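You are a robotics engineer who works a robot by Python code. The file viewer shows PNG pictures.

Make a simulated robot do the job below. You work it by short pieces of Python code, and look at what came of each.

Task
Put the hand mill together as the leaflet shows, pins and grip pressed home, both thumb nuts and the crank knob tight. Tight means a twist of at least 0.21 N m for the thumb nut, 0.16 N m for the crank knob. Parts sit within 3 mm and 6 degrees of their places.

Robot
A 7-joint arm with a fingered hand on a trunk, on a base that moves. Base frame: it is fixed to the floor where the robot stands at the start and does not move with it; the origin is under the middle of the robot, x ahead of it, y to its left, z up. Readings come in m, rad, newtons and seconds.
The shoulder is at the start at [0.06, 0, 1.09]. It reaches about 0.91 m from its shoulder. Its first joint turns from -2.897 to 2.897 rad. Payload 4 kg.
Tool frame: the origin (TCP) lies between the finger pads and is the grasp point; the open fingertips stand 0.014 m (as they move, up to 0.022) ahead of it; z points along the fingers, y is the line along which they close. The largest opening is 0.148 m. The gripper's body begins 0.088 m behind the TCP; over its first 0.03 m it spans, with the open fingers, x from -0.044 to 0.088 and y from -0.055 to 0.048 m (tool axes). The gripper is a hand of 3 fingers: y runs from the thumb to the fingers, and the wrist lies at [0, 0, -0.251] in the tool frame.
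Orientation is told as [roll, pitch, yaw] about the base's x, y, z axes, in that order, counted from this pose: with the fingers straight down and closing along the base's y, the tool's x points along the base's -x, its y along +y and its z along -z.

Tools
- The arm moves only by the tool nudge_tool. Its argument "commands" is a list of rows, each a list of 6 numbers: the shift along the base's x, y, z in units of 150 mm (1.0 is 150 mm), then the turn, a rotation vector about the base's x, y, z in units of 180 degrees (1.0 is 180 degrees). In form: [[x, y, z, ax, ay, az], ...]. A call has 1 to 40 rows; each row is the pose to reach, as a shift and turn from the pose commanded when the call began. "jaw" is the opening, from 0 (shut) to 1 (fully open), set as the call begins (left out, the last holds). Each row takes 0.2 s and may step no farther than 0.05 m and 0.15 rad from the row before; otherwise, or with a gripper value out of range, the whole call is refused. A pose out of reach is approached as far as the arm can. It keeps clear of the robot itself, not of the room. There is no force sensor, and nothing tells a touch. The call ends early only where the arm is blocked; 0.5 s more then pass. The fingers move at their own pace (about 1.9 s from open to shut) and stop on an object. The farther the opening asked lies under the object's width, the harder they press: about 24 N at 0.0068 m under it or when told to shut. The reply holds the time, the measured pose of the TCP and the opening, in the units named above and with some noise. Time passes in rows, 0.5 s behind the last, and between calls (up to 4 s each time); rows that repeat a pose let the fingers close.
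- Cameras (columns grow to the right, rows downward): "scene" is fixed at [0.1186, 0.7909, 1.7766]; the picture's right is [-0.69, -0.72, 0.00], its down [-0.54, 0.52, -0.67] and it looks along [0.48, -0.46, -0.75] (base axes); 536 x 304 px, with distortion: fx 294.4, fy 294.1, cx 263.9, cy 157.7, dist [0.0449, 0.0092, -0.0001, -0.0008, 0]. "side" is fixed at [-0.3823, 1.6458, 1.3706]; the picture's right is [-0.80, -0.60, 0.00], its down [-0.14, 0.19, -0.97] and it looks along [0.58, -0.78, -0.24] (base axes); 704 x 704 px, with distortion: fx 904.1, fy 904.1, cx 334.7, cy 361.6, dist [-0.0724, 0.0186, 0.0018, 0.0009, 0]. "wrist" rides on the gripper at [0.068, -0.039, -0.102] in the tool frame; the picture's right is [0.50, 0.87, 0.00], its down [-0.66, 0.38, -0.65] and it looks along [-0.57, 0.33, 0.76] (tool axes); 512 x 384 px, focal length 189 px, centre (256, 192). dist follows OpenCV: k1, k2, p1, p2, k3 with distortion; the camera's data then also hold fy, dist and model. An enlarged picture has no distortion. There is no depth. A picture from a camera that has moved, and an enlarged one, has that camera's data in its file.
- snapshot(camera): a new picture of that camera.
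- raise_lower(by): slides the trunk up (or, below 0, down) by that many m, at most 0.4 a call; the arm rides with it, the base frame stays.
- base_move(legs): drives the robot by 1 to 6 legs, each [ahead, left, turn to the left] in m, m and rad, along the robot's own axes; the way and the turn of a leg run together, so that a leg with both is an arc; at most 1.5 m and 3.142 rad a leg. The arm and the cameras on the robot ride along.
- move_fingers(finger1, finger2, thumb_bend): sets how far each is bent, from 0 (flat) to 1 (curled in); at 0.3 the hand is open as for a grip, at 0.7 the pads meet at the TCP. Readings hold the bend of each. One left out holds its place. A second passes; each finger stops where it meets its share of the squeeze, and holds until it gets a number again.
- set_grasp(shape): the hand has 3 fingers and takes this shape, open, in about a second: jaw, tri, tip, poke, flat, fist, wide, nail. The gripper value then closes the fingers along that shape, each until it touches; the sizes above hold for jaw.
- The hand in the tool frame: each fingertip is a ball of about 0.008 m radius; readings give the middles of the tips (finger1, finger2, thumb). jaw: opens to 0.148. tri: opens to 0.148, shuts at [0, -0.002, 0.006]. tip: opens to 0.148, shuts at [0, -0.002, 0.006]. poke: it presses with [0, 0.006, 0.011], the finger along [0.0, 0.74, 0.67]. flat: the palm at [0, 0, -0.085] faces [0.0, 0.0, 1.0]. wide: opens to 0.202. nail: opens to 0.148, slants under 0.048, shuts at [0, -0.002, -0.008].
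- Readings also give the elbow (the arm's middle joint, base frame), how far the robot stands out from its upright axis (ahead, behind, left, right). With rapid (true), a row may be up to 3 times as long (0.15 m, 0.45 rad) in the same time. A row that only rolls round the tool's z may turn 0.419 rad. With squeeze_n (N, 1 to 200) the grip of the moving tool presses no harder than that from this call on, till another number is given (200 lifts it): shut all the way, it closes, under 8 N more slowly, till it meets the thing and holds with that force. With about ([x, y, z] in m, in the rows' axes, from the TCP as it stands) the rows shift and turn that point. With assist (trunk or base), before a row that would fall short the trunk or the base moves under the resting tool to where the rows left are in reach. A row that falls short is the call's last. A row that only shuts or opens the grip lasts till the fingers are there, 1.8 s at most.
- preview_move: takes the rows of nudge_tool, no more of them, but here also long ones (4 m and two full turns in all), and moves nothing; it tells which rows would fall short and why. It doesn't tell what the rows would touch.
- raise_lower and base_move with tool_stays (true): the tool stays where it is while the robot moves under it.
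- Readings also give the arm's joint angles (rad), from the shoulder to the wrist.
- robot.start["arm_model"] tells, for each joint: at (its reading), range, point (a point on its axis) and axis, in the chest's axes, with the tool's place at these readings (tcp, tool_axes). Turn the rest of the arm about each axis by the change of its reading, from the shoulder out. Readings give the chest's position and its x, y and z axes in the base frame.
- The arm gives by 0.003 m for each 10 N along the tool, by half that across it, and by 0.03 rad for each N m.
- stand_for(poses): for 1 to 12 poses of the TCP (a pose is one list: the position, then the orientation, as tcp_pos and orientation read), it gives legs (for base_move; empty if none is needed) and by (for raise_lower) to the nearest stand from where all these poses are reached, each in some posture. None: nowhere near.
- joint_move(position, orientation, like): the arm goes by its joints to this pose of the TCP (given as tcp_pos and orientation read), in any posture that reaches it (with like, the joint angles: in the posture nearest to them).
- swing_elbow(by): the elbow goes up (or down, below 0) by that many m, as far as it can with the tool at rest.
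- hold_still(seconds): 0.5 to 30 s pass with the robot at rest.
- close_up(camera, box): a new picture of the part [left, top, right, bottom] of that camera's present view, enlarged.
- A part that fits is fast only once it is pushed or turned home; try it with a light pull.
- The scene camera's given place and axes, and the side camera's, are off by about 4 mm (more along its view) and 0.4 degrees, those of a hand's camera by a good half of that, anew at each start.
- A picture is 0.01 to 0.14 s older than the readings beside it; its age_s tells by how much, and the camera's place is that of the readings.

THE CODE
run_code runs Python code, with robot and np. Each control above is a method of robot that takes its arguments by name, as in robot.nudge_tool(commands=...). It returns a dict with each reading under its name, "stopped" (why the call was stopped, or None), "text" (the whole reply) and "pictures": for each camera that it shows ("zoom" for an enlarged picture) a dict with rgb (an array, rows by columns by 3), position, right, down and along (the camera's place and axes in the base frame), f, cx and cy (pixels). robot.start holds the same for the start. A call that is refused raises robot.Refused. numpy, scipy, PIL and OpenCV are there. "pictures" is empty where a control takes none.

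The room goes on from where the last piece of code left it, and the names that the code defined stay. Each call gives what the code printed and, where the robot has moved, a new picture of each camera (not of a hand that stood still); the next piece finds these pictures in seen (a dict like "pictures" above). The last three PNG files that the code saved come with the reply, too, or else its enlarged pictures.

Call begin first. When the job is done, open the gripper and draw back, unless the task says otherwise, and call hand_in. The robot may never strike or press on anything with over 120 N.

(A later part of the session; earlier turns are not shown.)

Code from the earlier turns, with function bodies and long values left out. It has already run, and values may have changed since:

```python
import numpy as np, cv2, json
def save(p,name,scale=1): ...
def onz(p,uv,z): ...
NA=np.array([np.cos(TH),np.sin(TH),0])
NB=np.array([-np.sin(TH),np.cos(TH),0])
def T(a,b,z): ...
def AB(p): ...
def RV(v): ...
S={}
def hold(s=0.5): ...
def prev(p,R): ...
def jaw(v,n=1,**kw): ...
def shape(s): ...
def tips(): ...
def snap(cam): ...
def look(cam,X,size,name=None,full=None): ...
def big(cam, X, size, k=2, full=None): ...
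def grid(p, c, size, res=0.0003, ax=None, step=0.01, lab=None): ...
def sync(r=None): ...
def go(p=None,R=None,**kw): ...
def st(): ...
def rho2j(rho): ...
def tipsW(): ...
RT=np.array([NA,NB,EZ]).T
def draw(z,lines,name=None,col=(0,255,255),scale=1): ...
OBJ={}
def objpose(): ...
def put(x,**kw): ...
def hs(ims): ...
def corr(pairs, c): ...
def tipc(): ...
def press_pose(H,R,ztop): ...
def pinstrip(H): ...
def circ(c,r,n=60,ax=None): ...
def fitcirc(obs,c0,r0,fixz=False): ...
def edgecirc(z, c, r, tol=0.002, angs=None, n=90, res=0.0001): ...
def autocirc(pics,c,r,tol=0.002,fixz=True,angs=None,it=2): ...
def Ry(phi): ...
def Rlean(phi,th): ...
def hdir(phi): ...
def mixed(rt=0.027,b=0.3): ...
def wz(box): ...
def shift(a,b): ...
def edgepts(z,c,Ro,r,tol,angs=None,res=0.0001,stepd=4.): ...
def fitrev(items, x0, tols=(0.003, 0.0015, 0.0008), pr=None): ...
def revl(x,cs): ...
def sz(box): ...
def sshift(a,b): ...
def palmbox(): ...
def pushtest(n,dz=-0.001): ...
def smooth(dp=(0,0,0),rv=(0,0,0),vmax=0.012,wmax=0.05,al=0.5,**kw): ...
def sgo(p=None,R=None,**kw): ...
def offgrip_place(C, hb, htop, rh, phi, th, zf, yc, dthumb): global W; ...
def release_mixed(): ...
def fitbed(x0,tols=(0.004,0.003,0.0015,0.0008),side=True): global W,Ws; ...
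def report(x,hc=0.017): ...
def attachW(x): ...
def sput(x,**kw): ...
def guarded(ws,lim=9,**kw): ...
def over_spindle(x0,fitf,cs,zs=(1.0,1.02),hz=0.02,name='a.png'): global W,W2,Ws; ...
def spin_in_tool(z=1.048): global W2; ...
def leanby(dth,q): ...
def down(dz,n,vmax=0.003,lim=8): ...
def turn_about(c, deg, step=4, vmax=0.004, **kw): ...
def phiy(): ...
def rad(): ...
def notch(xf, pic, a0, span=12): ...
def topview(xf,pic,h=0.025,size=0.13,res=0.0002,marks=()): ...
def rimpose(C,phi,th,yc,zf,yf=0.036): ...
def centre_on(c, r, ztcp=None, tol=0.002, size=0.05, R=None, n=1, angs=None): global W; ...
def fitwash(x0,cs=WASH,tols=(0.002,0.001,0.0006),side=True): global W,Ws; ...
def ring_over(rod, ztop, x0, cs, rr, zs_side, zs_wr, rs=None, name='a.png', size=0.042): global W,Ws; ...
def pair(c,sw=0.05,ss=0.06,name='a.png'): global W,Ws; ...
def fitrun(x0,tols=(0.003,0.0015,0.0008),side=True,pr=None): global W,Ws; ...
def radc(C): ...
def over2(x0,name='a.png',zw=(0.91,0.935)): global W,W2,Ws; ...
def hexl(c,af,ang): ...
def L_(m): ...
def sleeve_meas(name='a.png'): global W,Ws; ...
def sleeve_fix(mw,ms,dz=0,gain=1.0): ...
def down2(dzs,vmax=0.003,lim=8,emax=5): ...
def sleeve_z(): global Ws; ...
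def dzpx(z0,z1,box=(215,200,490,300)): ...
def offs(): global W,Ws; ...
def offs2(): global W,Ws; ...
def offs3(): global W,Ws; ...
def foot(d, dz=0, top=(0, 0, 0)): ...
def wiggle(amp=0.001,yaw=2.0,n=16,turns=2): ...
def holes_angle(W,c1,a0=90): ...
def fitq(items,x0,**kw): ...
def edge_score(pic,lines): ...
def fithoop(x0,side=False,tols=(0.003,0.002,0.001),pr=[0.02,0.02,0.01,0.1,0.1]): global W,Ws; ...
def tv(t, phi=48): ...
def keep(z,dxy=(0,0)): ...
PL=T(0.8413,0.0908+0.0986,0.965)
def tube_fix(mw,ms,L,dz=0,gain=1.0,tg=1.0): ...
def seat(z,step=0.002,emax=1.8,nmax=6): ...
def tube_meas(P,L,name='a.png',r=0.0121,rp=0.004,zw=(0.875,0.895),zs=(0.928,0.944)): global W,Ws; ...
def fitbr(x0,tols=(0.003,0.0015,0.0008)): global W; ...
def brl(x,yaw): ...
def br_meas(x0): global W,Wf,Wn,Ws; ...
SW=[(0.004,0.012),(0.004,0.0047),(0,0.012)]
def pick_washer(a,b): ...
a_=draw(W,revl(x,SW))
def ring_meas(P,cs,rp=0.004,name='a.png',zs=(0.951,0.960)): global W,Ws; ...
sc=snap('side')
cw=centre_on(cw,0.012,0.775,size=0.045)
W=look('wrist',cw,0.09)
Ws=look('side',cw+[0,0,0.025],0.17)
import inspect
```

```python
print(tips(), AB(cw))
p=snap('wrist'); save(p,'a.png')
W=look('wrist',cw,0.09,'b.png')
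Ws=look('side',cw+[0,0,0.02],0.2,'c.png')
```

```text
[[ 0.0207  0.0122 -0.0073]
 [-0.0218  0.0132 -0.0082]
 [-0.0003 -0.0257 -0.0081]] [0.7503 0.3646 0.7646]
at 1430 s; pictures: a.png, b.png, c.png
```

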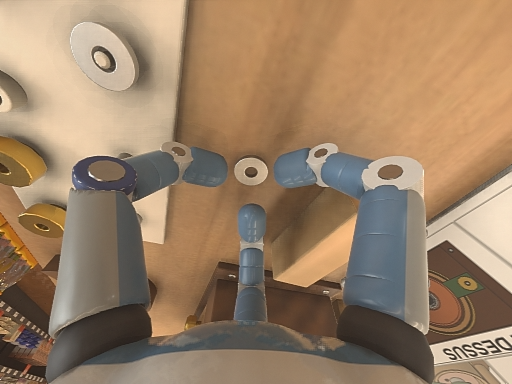

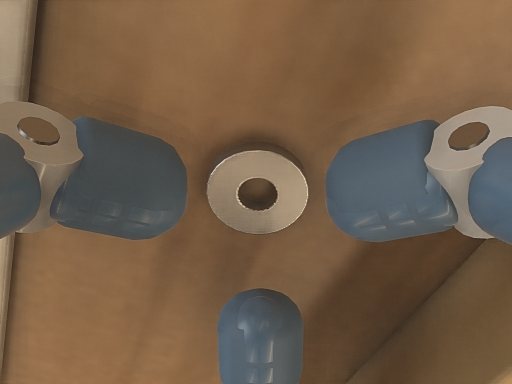

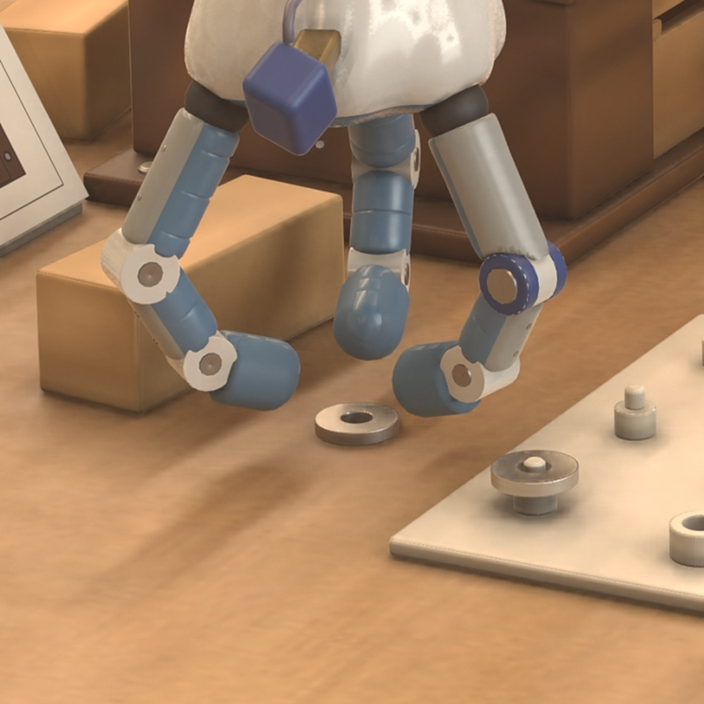

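```python
for dz in (-0.004,-0.003,-0.002,-0.002,-0.0015,-0.0015):
    r=smooth((0,0,dz),vmax=0.003,al=0); print(S['mp'][2].round(4),S['cp'][2].round(4),S['err'].round(1),S['erot'].round(0),tips()[:,2],r['stopped'])
    if S['err'][2]>1.6: break
pair(cw,0.07,0.1)
```

```text
0.7712 0.7711 [-1.  -0.6  0.1] [ 1. -3.  2.] [-0.0073 -0.0082 -0.0081] None
0.768 0.7681 [ 0.1 -0.6 -0.1] [ 0. -0.  2.] [-0.0073 -0.0082 -0.0081] None
0.766 0.7661 [ 0.3 -0.9 -0.1] [ 1. -2.  2.] [-0.0073 -0.0082 -0.0081] None
0.7644 0.7641 [-0.7 -1.3  0.4] [-1. -1.  1.] [-0.0073 -0.0082 -0.0081] None
0.7643 0.7626 [ 0.3 -0.6  1.7] [-0. -1.  2.] [-0.0073 -0.0082 -0.0081] None
at 1435 s; pictures: scene, wrist, side, a.png
```

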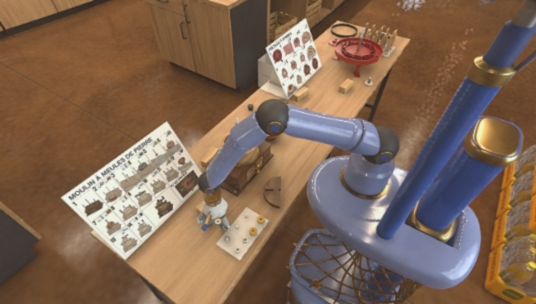

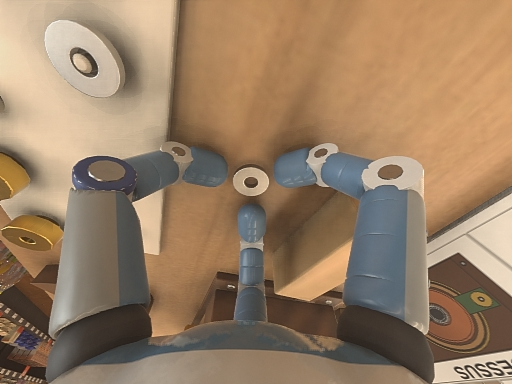

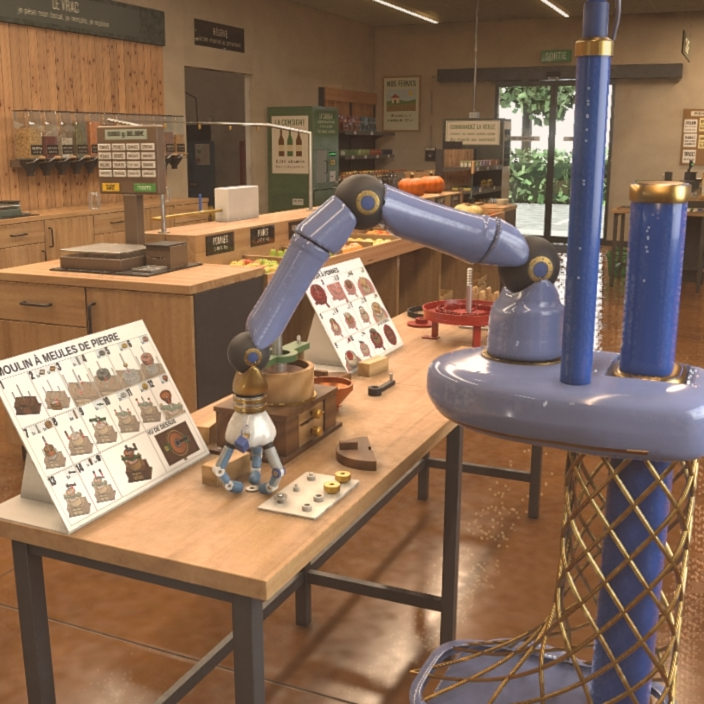

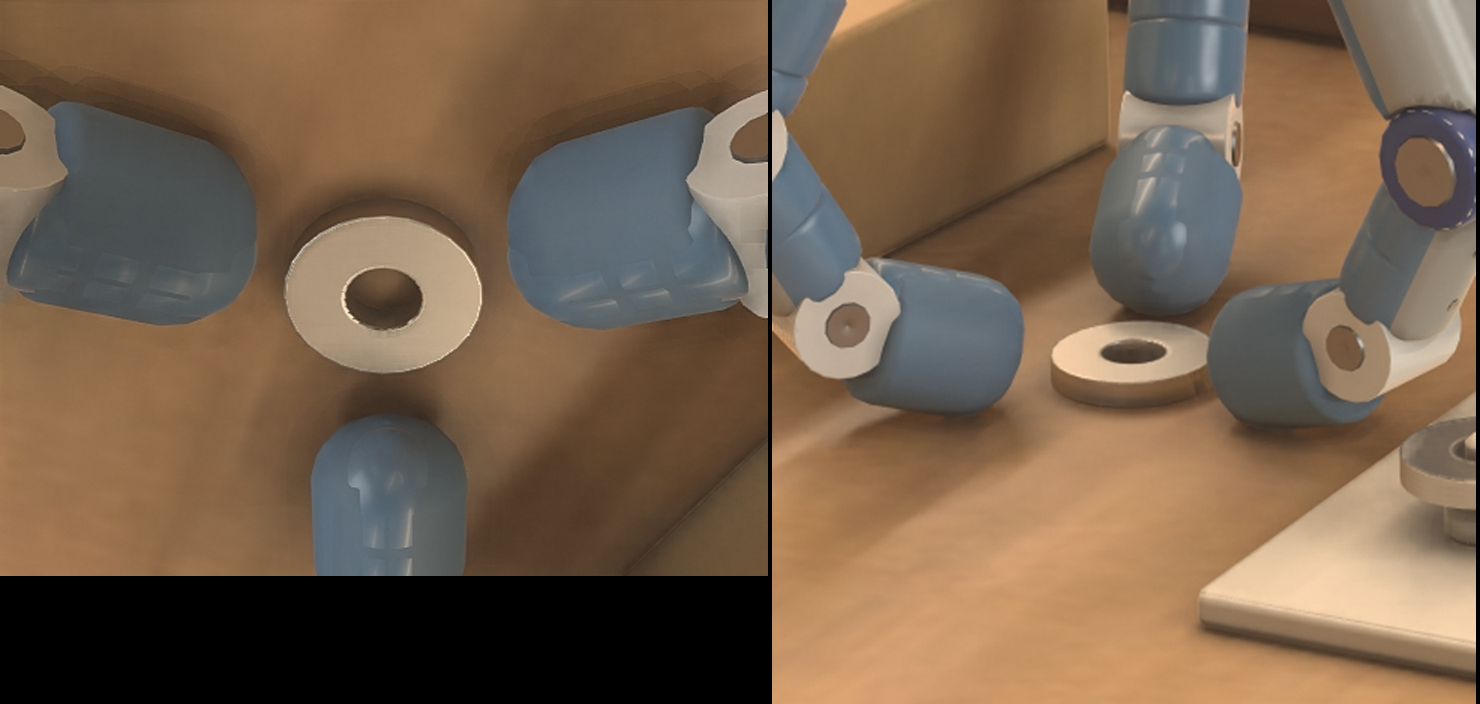

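```python
jaw(0,squeeze_n=5); hold(); print(tips(),S['grip_width']); st(); pair(cw,0.07,0.1)
```

```text
[[ 0.0148  0.0079 -0.0084]
 [-0.0139  0.0081 -0.0076]
 [ 0.0002 -0.0168 -0.008 ]] 0.0167
t 1436.4 ab [0.7505 0.3642 0.7643] err [ 0.3 -0.6  1.7] [-0. -1.  2.] yaw -1.742 w 0.0167 q [-0.628, 1.103, 0.04, 1.484, -0.075, 0.555, 0.888]
at 1436 s; pictures: scene, wrist, side, a.png
```

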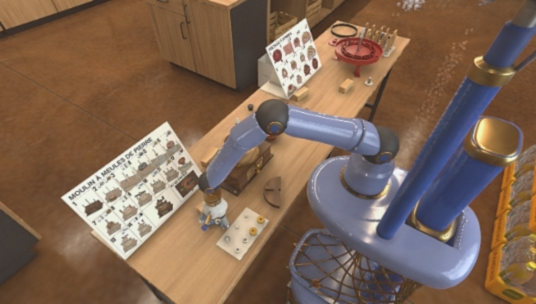

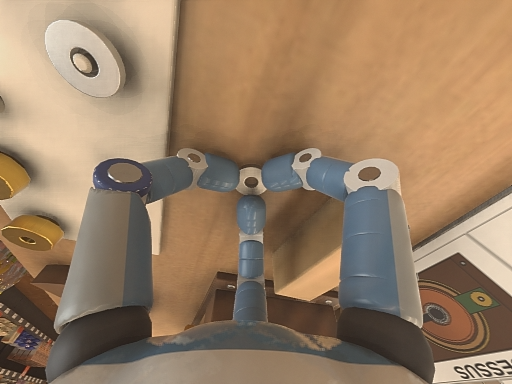

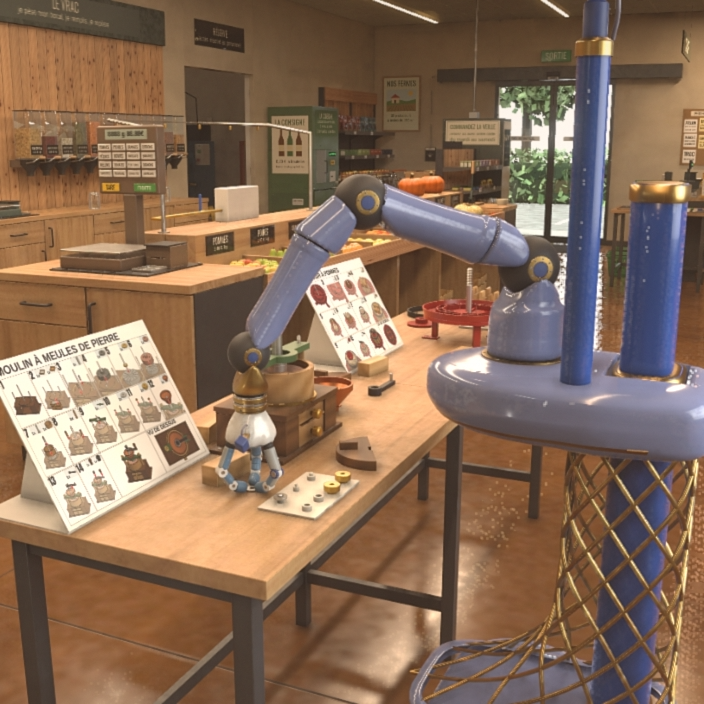

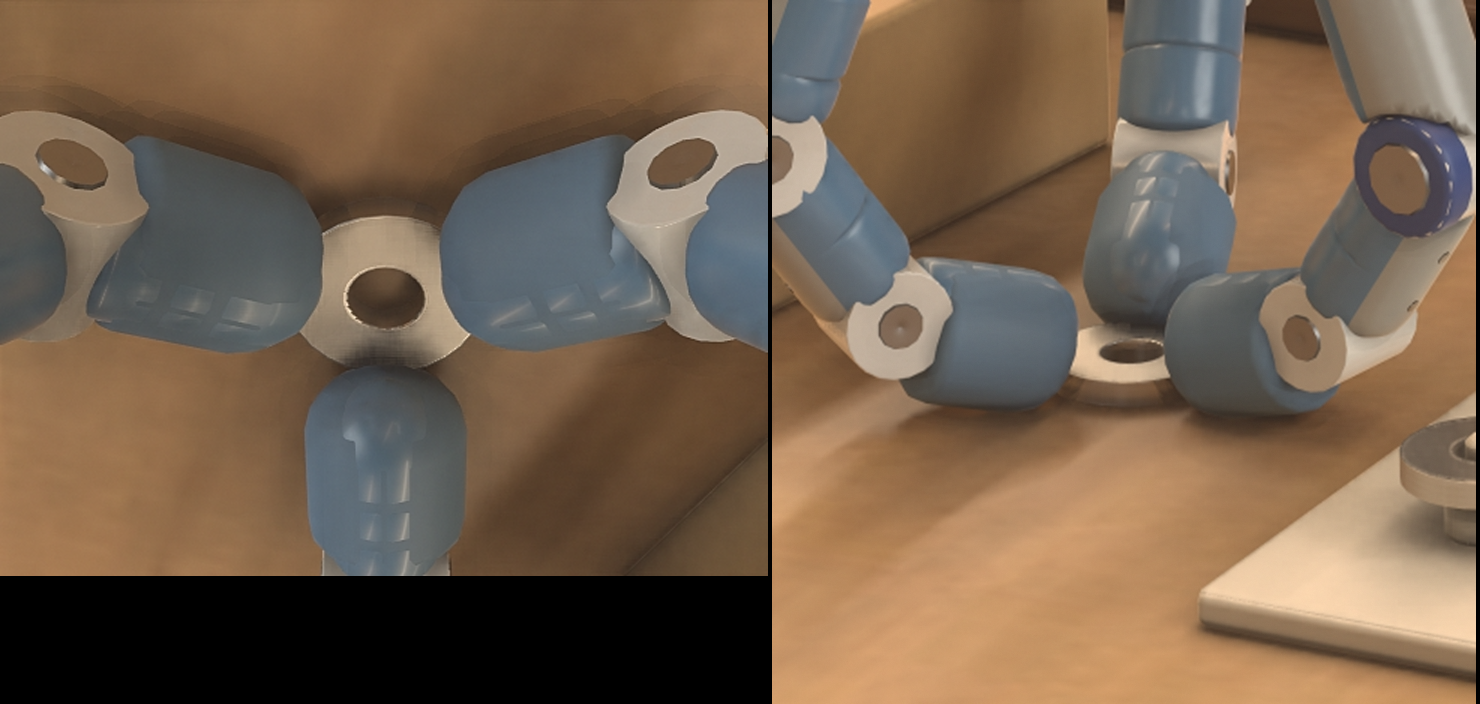

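```python
smooth((0,0,0.004),vmax=0.002,al=0); smooth((0,0,0.006),vmax=0.004,al=0); print(tips(),S['grip_width']); st(); pair(cw+[0,0,0.008],0.07,0.1)
```

```text
[[ 0.0148  0.0079 -0.0084]
 [-0.0139  0.0081 -0.0076]
 [ 0.0002 -0.0168 -0.008 ]] 0.0167
t 1438.4 ab [0.75   0.3643 0.773 ] err [-0.3 -0.5  0.4] [ 0. -2.  1.] yaw -1.742 w 0.0167 q [-0.628, 1.08, 0.042, 1.496, -0.073, 0.567, 0.887]
at 1438 s; pictures: scene, wrist, side, a.png
```

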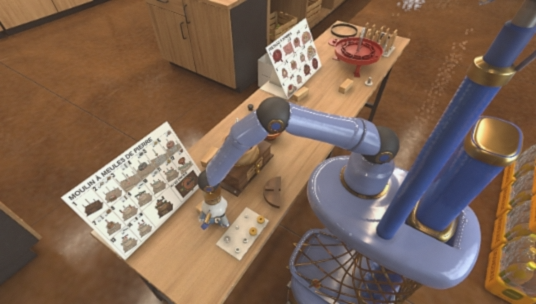

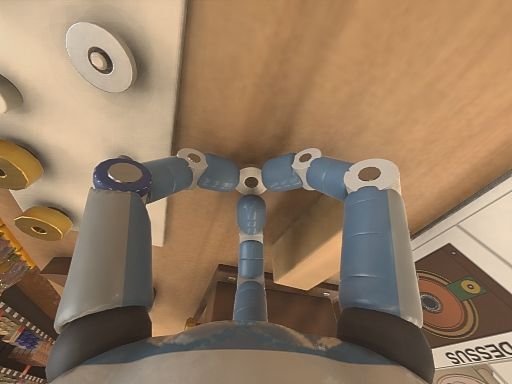

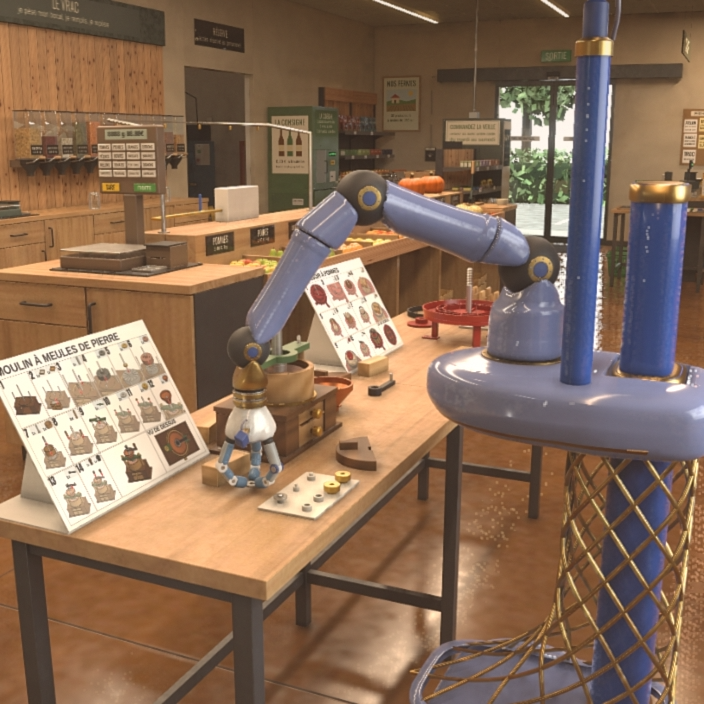

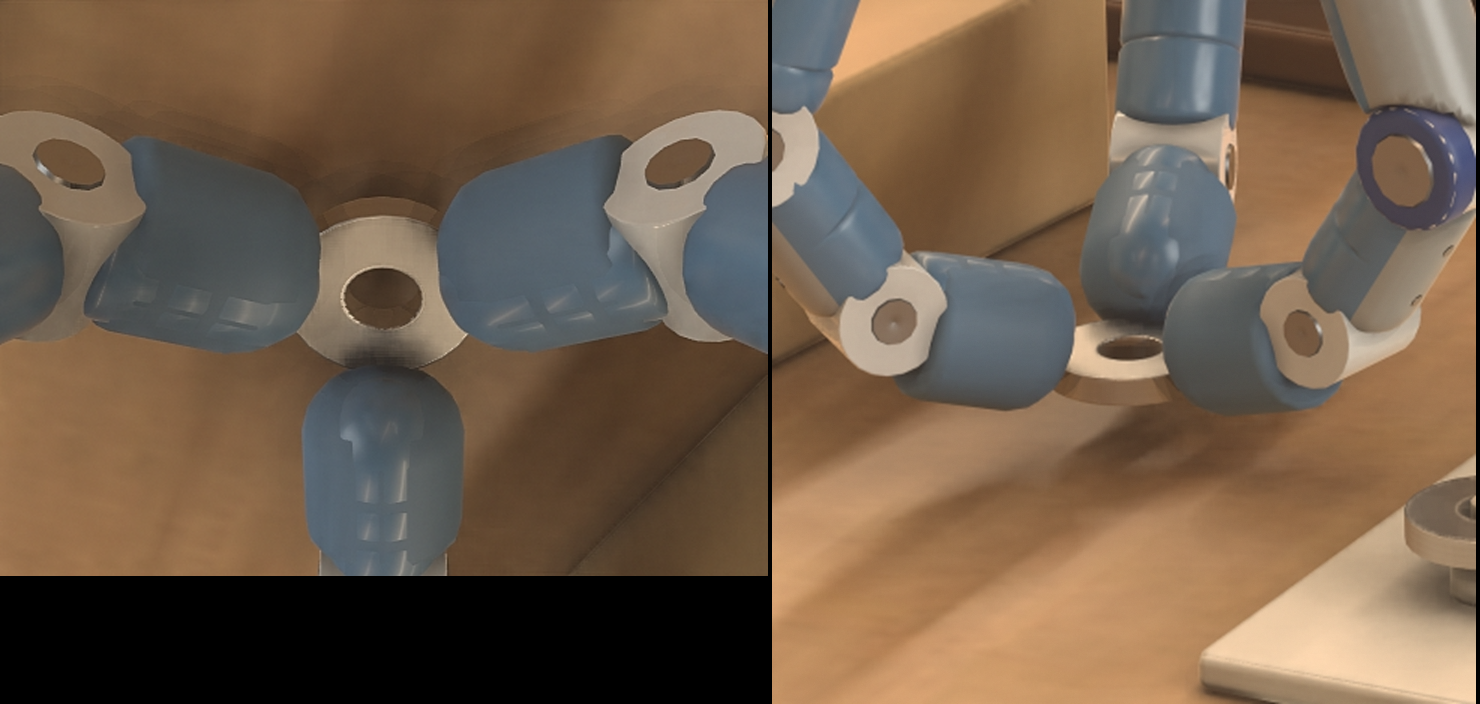

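```python
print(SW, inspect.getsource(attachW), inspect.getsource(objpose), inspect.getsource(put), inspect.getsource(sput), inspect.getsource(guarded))
for i in range(3): smooth((0,0,0.016),vmax=0.008,al=0)
x=fitwash(np.r_[AB(S['mp'])-[0,0,0.0037],0,0],cs=SW,side=False); print(x,'held',W['mR'].T@(RT@x[:3]-W['mp']))
save(draw(W,revl(x,SW),scale=1.5),'a.png'); print(S['grip_width'])
```

```text
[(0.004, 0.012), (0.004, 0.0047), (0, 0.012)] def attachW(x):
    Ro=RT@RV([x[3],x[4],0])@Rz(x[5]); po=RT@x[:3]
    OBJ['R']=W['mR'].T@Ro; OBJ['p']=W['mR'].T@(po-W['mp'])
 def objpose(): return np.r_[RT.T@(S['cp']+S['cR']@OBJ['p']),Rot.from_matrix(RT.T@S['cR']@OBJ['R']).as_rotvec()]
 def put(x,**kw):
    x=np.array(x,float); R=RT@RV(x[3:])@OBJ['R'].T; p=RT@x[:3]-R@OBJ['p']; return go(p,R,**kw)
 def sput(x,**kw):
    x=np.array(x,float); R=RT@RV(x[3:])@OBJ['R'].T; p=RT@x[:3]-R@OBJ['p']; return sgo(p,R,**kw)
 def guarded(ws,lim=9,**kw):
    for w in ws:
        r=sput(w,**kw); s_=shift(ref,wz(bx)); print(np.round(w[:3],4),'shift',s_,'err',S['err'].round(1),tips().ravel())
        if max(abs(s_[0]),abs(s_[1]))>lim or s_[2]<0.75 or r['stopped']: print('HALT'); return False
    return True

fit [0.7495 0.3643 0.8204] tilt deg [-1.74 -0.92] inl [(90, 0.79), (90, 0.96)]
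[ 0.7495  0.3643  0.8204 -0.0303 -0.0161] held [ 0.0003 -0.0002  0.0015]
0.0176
at 1442 s; pictures: scene, wrist, side, a.png
```

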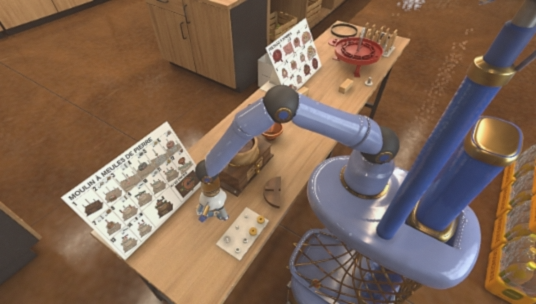

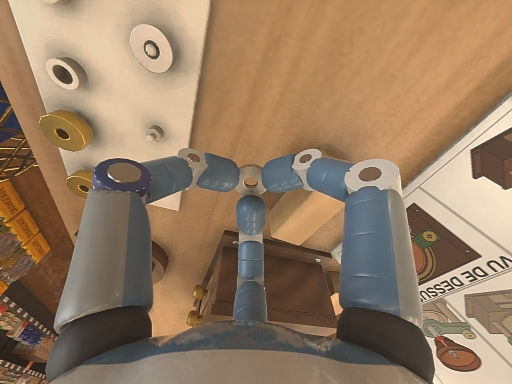

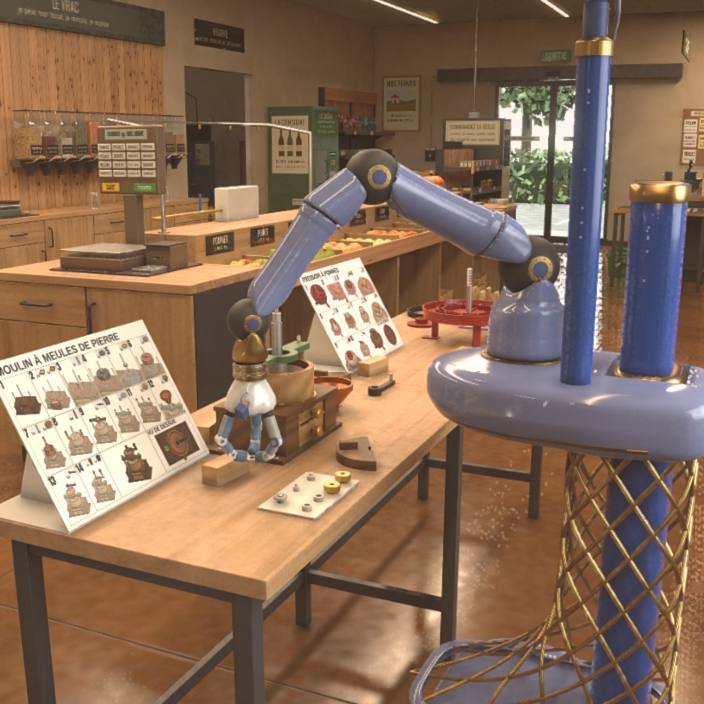

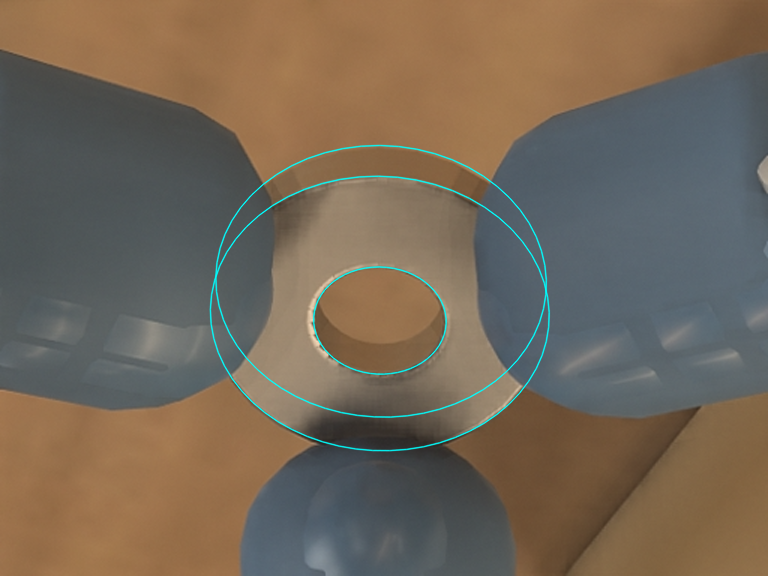

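```python
attachW(np.r_[x[:3],0,0,0]); OBJ['p']=np.array([0.0002,-0.0001,0.003])
sgo(T(0.75,0.34,1.0),vmax=0.012); print(S['grip_width'])
sgo(T(0.78,0.28,1.0),Ry(90),vmax=0.012,wmax=0.07); print(S['grip_width']); st()
sgo(T(0.8413,0.1894,0.995),Ry(90),vmax=0.012); sgo(T(0.8413,0.1894,0.975),Ry(90),vmax=0.006); st()
print(PL)
x,d=ring_meas(PL,SW)
```

```text
0.0174
0.0003
t 1455.2 ab [0.7803 0.2792 1.0004] err [ 0.3 -0.8  0.4] [-0.  4. -7.] yaw -0.007 w 0.0003 q [-0.143, 0.627, 0.475, 1.62, -0.326, 0.979, -0.833]
t 1459.9 ab [0.8416 0.1902 0.974 ] err [ 0.3  0.8 -1. ] [-3. -6.  2.] yaw 0.002 w 0.0003 q [0.019, 0.717, 0.436, 1.539, -0.353, 0.958, -1.042]
[0.7815 0.3645 0.965 ]
fit [0.8372 0.1869 0.9772] tilt deg [-1.06 10.09] inl [(90, 0.73), (90, 0.69)]
post r 3.95 3.45 need [4.74 2.88 0.  ] z 0.9785
at 1460 s; pictures: scene, wrist, side, a.png
```

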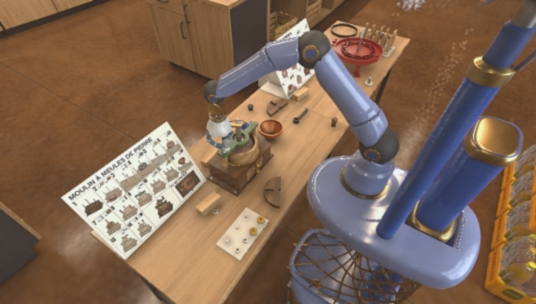

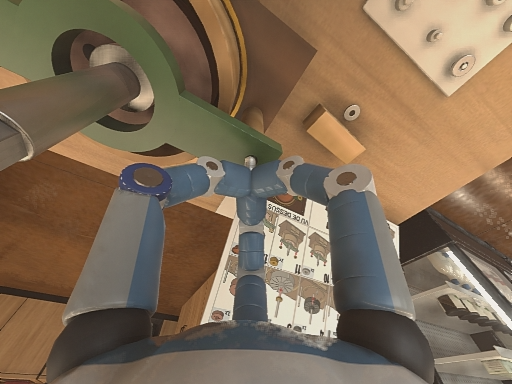

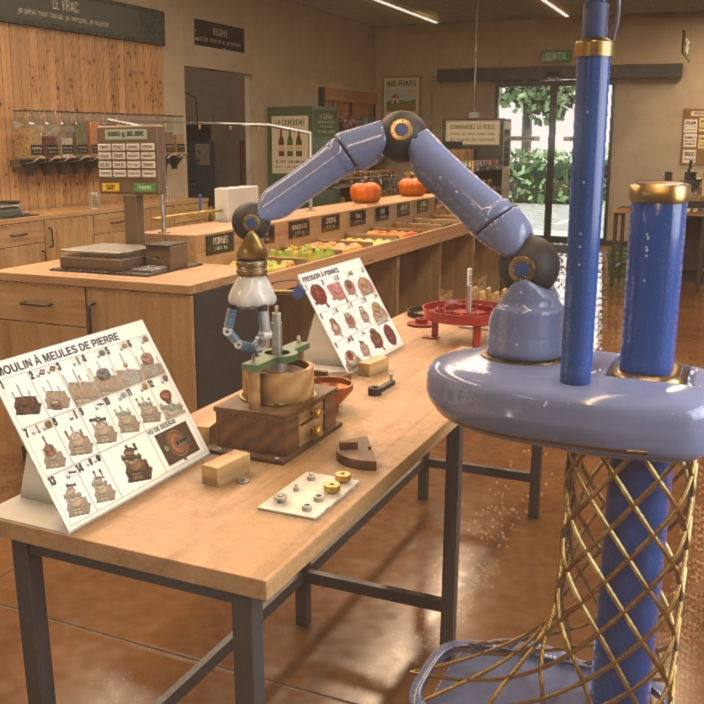

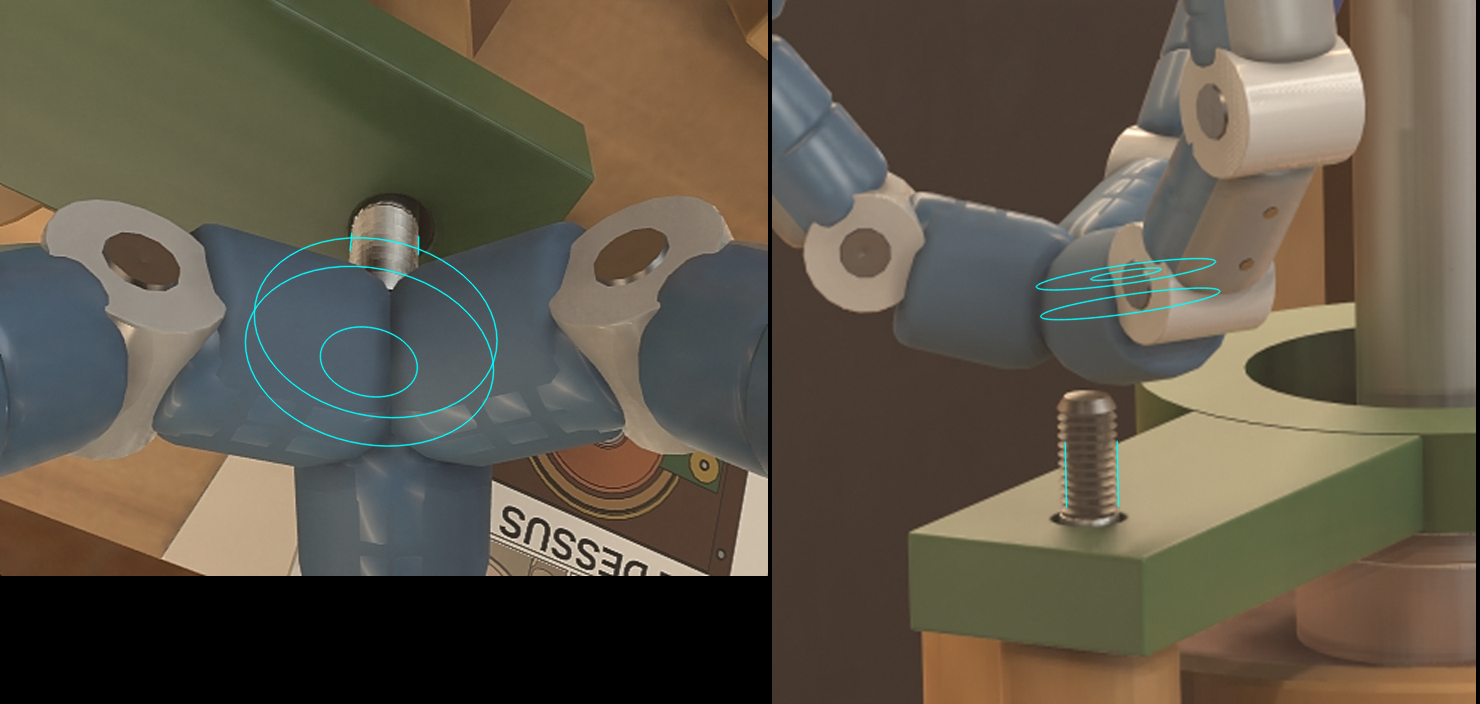

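```python
p=seen['wrist']; p=snap('wrist')
c=onz(p,[352,113],0.7646); print(AB(c))
smooth((0,0,0.04),vmax=0.015)
jaw(0.034/0.148,squeeze_n=200)
go(T(0.76,0.32,1.0),Ry(90)); go(T(0.76,0.33,0.87),Ry(90)); st()
W=look('wrist',c,0.12,'a.png'); Ws=look('side',c,0.15,'b.png')
```

```text
[0.7854 0.3361 0.7646]
t 1465.6 ab [0.7604 0.3295 0.8689] err [ 0.4 -0.5 -1.1] [-2.  5. -7.] yaw -0.007 w 0.0339 q [-0.325, 0.876, 0.374, 1.621, -0.431, 0.733, -0.658]
at 1466 s; pictures: scene, wrist, side, a.png, b.png
```

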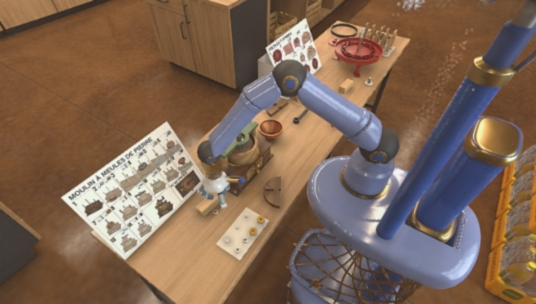

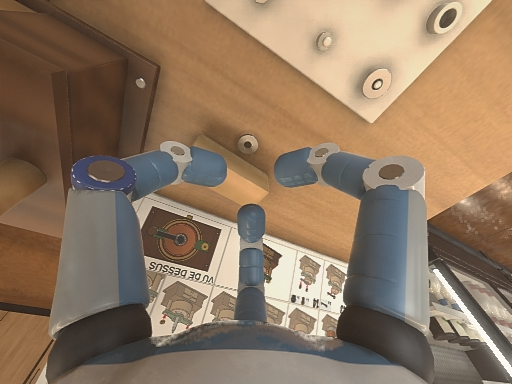

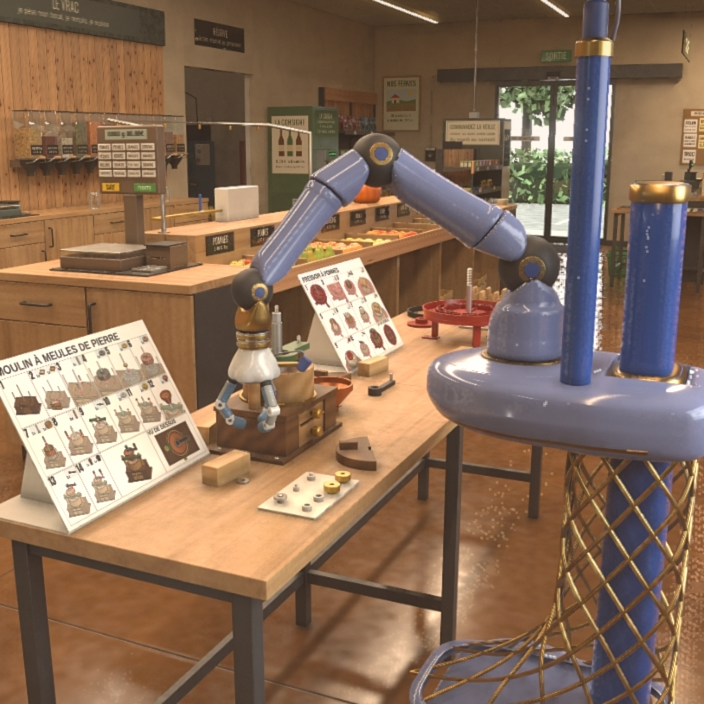

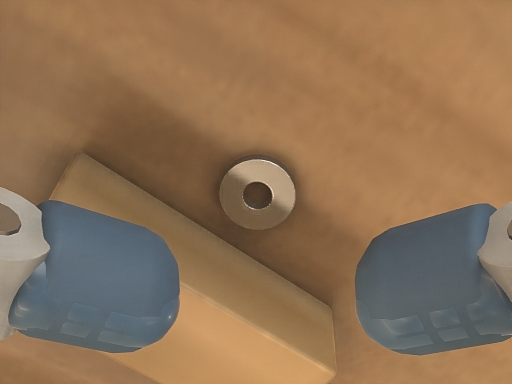

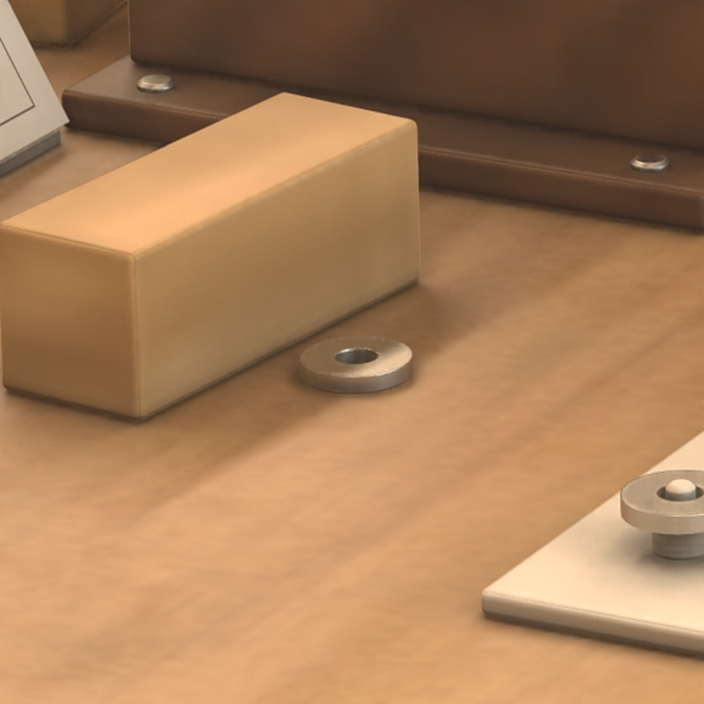

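```python
c_,r_,q_=autocirc([W],c,0.012,tol=0.002); print(AB(c_),r_,q_); cw=c_
go(T(0.75,0.34,0.88),Ry(0)); shape('poke'); print(tips()); st()
Ws=look('side',S['mp']+[0,0,0.0],0.28,'b.png')
```

```text
[0.7861 0.3368 0.7646] 0.011980523028526063 1.0
[[ 0.0162  0.0089 -0.0313]
 [-0.0161  0.0094 -0.0308]
 [ 0.0003  0.0044  0.0051]]
t 1470.4 ab [0.7499 0.3403 0.8816] err [-0.1  0.3  1.6] [ 1.  1. -1.] yaw -1.572 w 0.0 q [-0.614, 0.805, 0.005, 1.639, -0.003, 0.698, 0.623]
at 1470 s; pictures: scene, wrist, side, b.png
```

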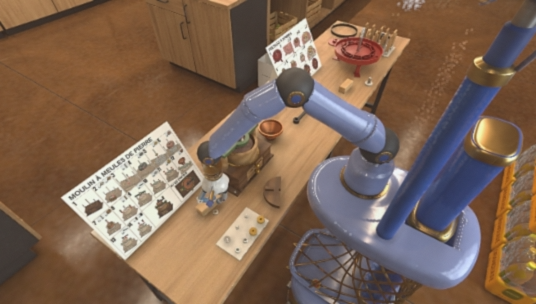

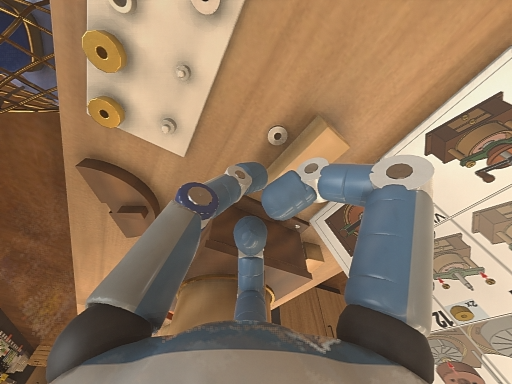

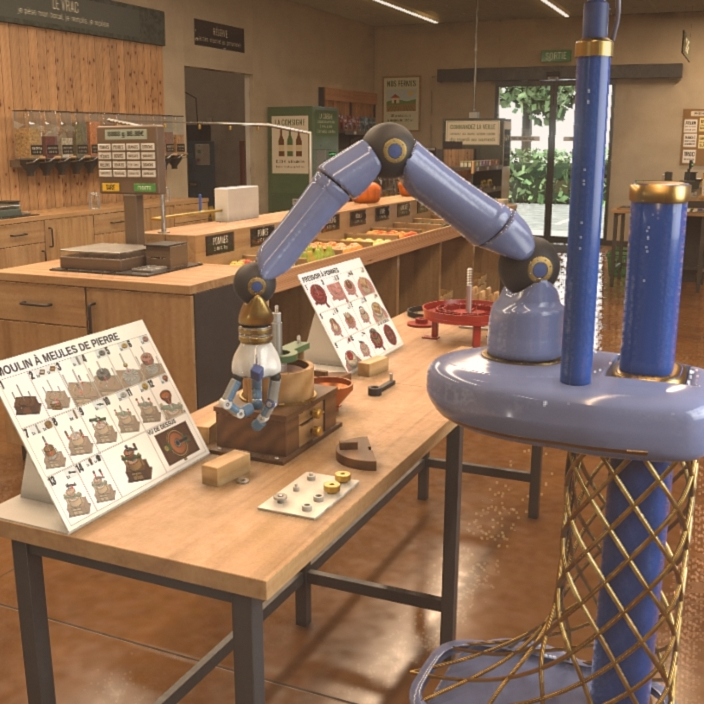

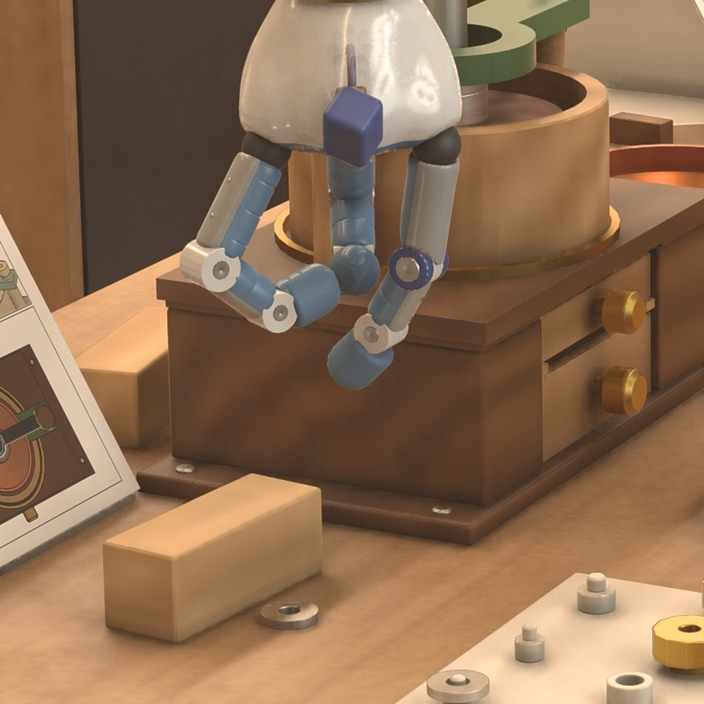

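```python
Rp=RV(-np.radians(22)*NB)@Ry(0); tp=np.array([0.0,0.0048,0.0052]); print(AB(Rp[:,2]))
def tipto(X,R=None,**kw):
    R=S['cR'] if R is None else R
    return sgo(X-R@tp,R,**kw)
print(prev(cw+[0,0,0.008]-Rp@tp,Rp))
tipto(cw+[0,0,0.08]-0.002*NA,Rp,vmax=0.015,wmax=0.08); tipto(cw+[0,0,0.022]-0.002*NA,Rp,vmax=0.008); st(); print(AB(tipsW()[2]))
pair(cw+[0,0,0.015],0.12,0.14)
```

```text
[ 0.3746 -0.     -0.9272]
every row is in reach
fingertips at the last pose, as now bent (base frame): [[0.683, 0.51, 0.807], [0.69, 0.479, 0.807], [0.695, 0.496, 0.772]]
t 1475.1 ab [0.7775 0.335  0.7894] err [-0.2 -1.8 -0.3] [ 2. -1.  1.] yaw -1.57 w 0.0 q [-0.946, 1.004, -0.318, 1.806, -0.101, 0.084, 0.913]
[0.7793 0.3344 0.7843]
at 1475 s; pictures: scene, wrist, side, a.png
```

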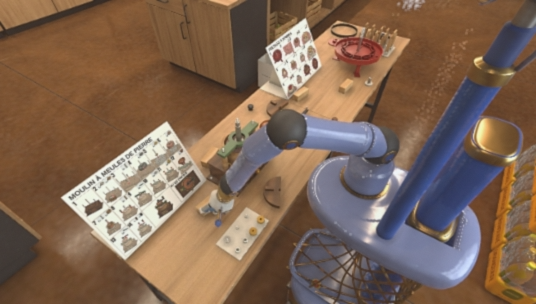

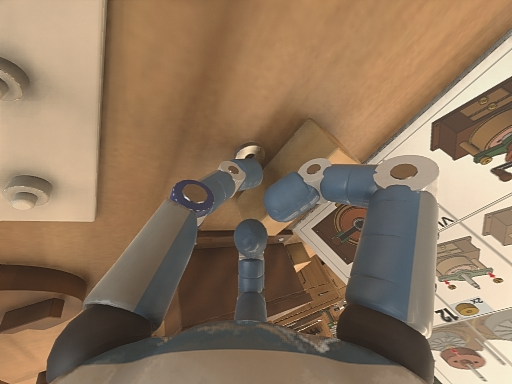

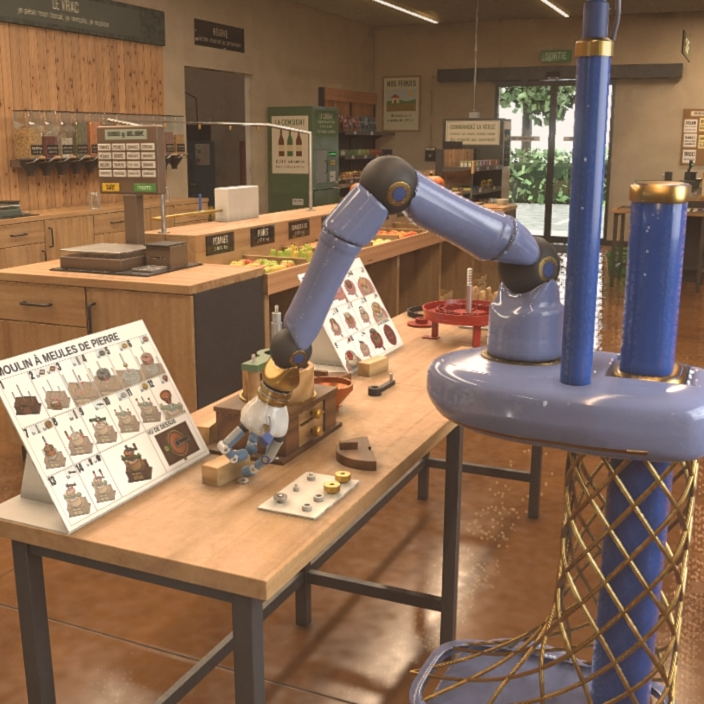

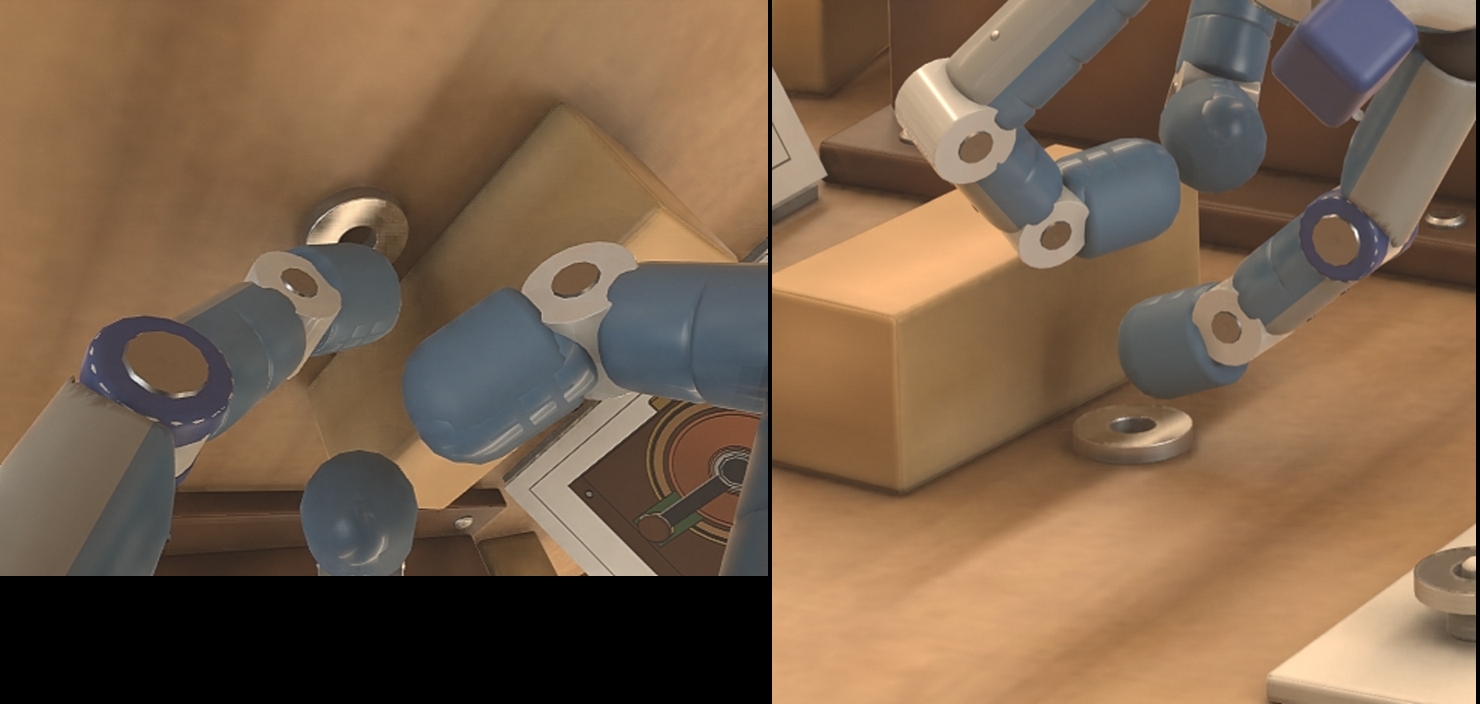

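```python
hold(); print(tips()); 
d=cw+0.0*NA-tipsW()[2]; d[2]=0; print(AB(d)); smooth(d,vmax=0.004,al=0)
for dz in (-0.004,-0.003,-0.002,-0.0015,-0.0015,-0.001):
    r=smooth((0,0,dz),vmax=0.003,al=0); print(S['mp'][2].round(4),S['err'].round(1),S['erot'].round(0),tips()[2],AB(tipsW()[2]))
    if S['err'][2]>1.0: break
pair(cw+[0,0,0.015],0.12,0.14)
```

```text
[[ 0.0157  0.009  -0.0319]
 [-0.0159  0.0092 -0.0321]
 [-0.0006 -0.0002  0.0054]]
[0.0067 0.0024 0.    ]
0.7851 [ 0.2  0.5 -0.4] [ 1. -2.  0.] [-0.0006 -0.0002  0.0054] [0.7864 0.3381 0.78  ]
0.7828 [-0.9  0.5  0.3] [-0. -1.  0.] [-0.0006 -0.0002  0.0054] [0.7853 0.3381 0.7777]
0.7804 [ 0.5  0.4 -0.1] [ 0. -2.  0.] [-0.0006 -0.0002  0.0054] [0.7866 0.3381 0.7753]
0.7789 [-0.2 -0.4 -0.1] [ 0. -1. -0.] [-0.0006 -0.0002  0.0054] [0.786  0.3373 0.7738]
0.7765 [ 0.6 -0.2 -1. ] [-0. -1. -0.] [-0.0002  0.0017  0.0049] [0.7883 0.3379 0.7726]
0.7765 [ 0.1 -0.1 -0. ] [ 1. -2. -0.] [-0.0002  0.0017  0.0049] [0.7879 0.338  0.7726]
at 1482 s; pictures: scene, wrist, side, a.png
```

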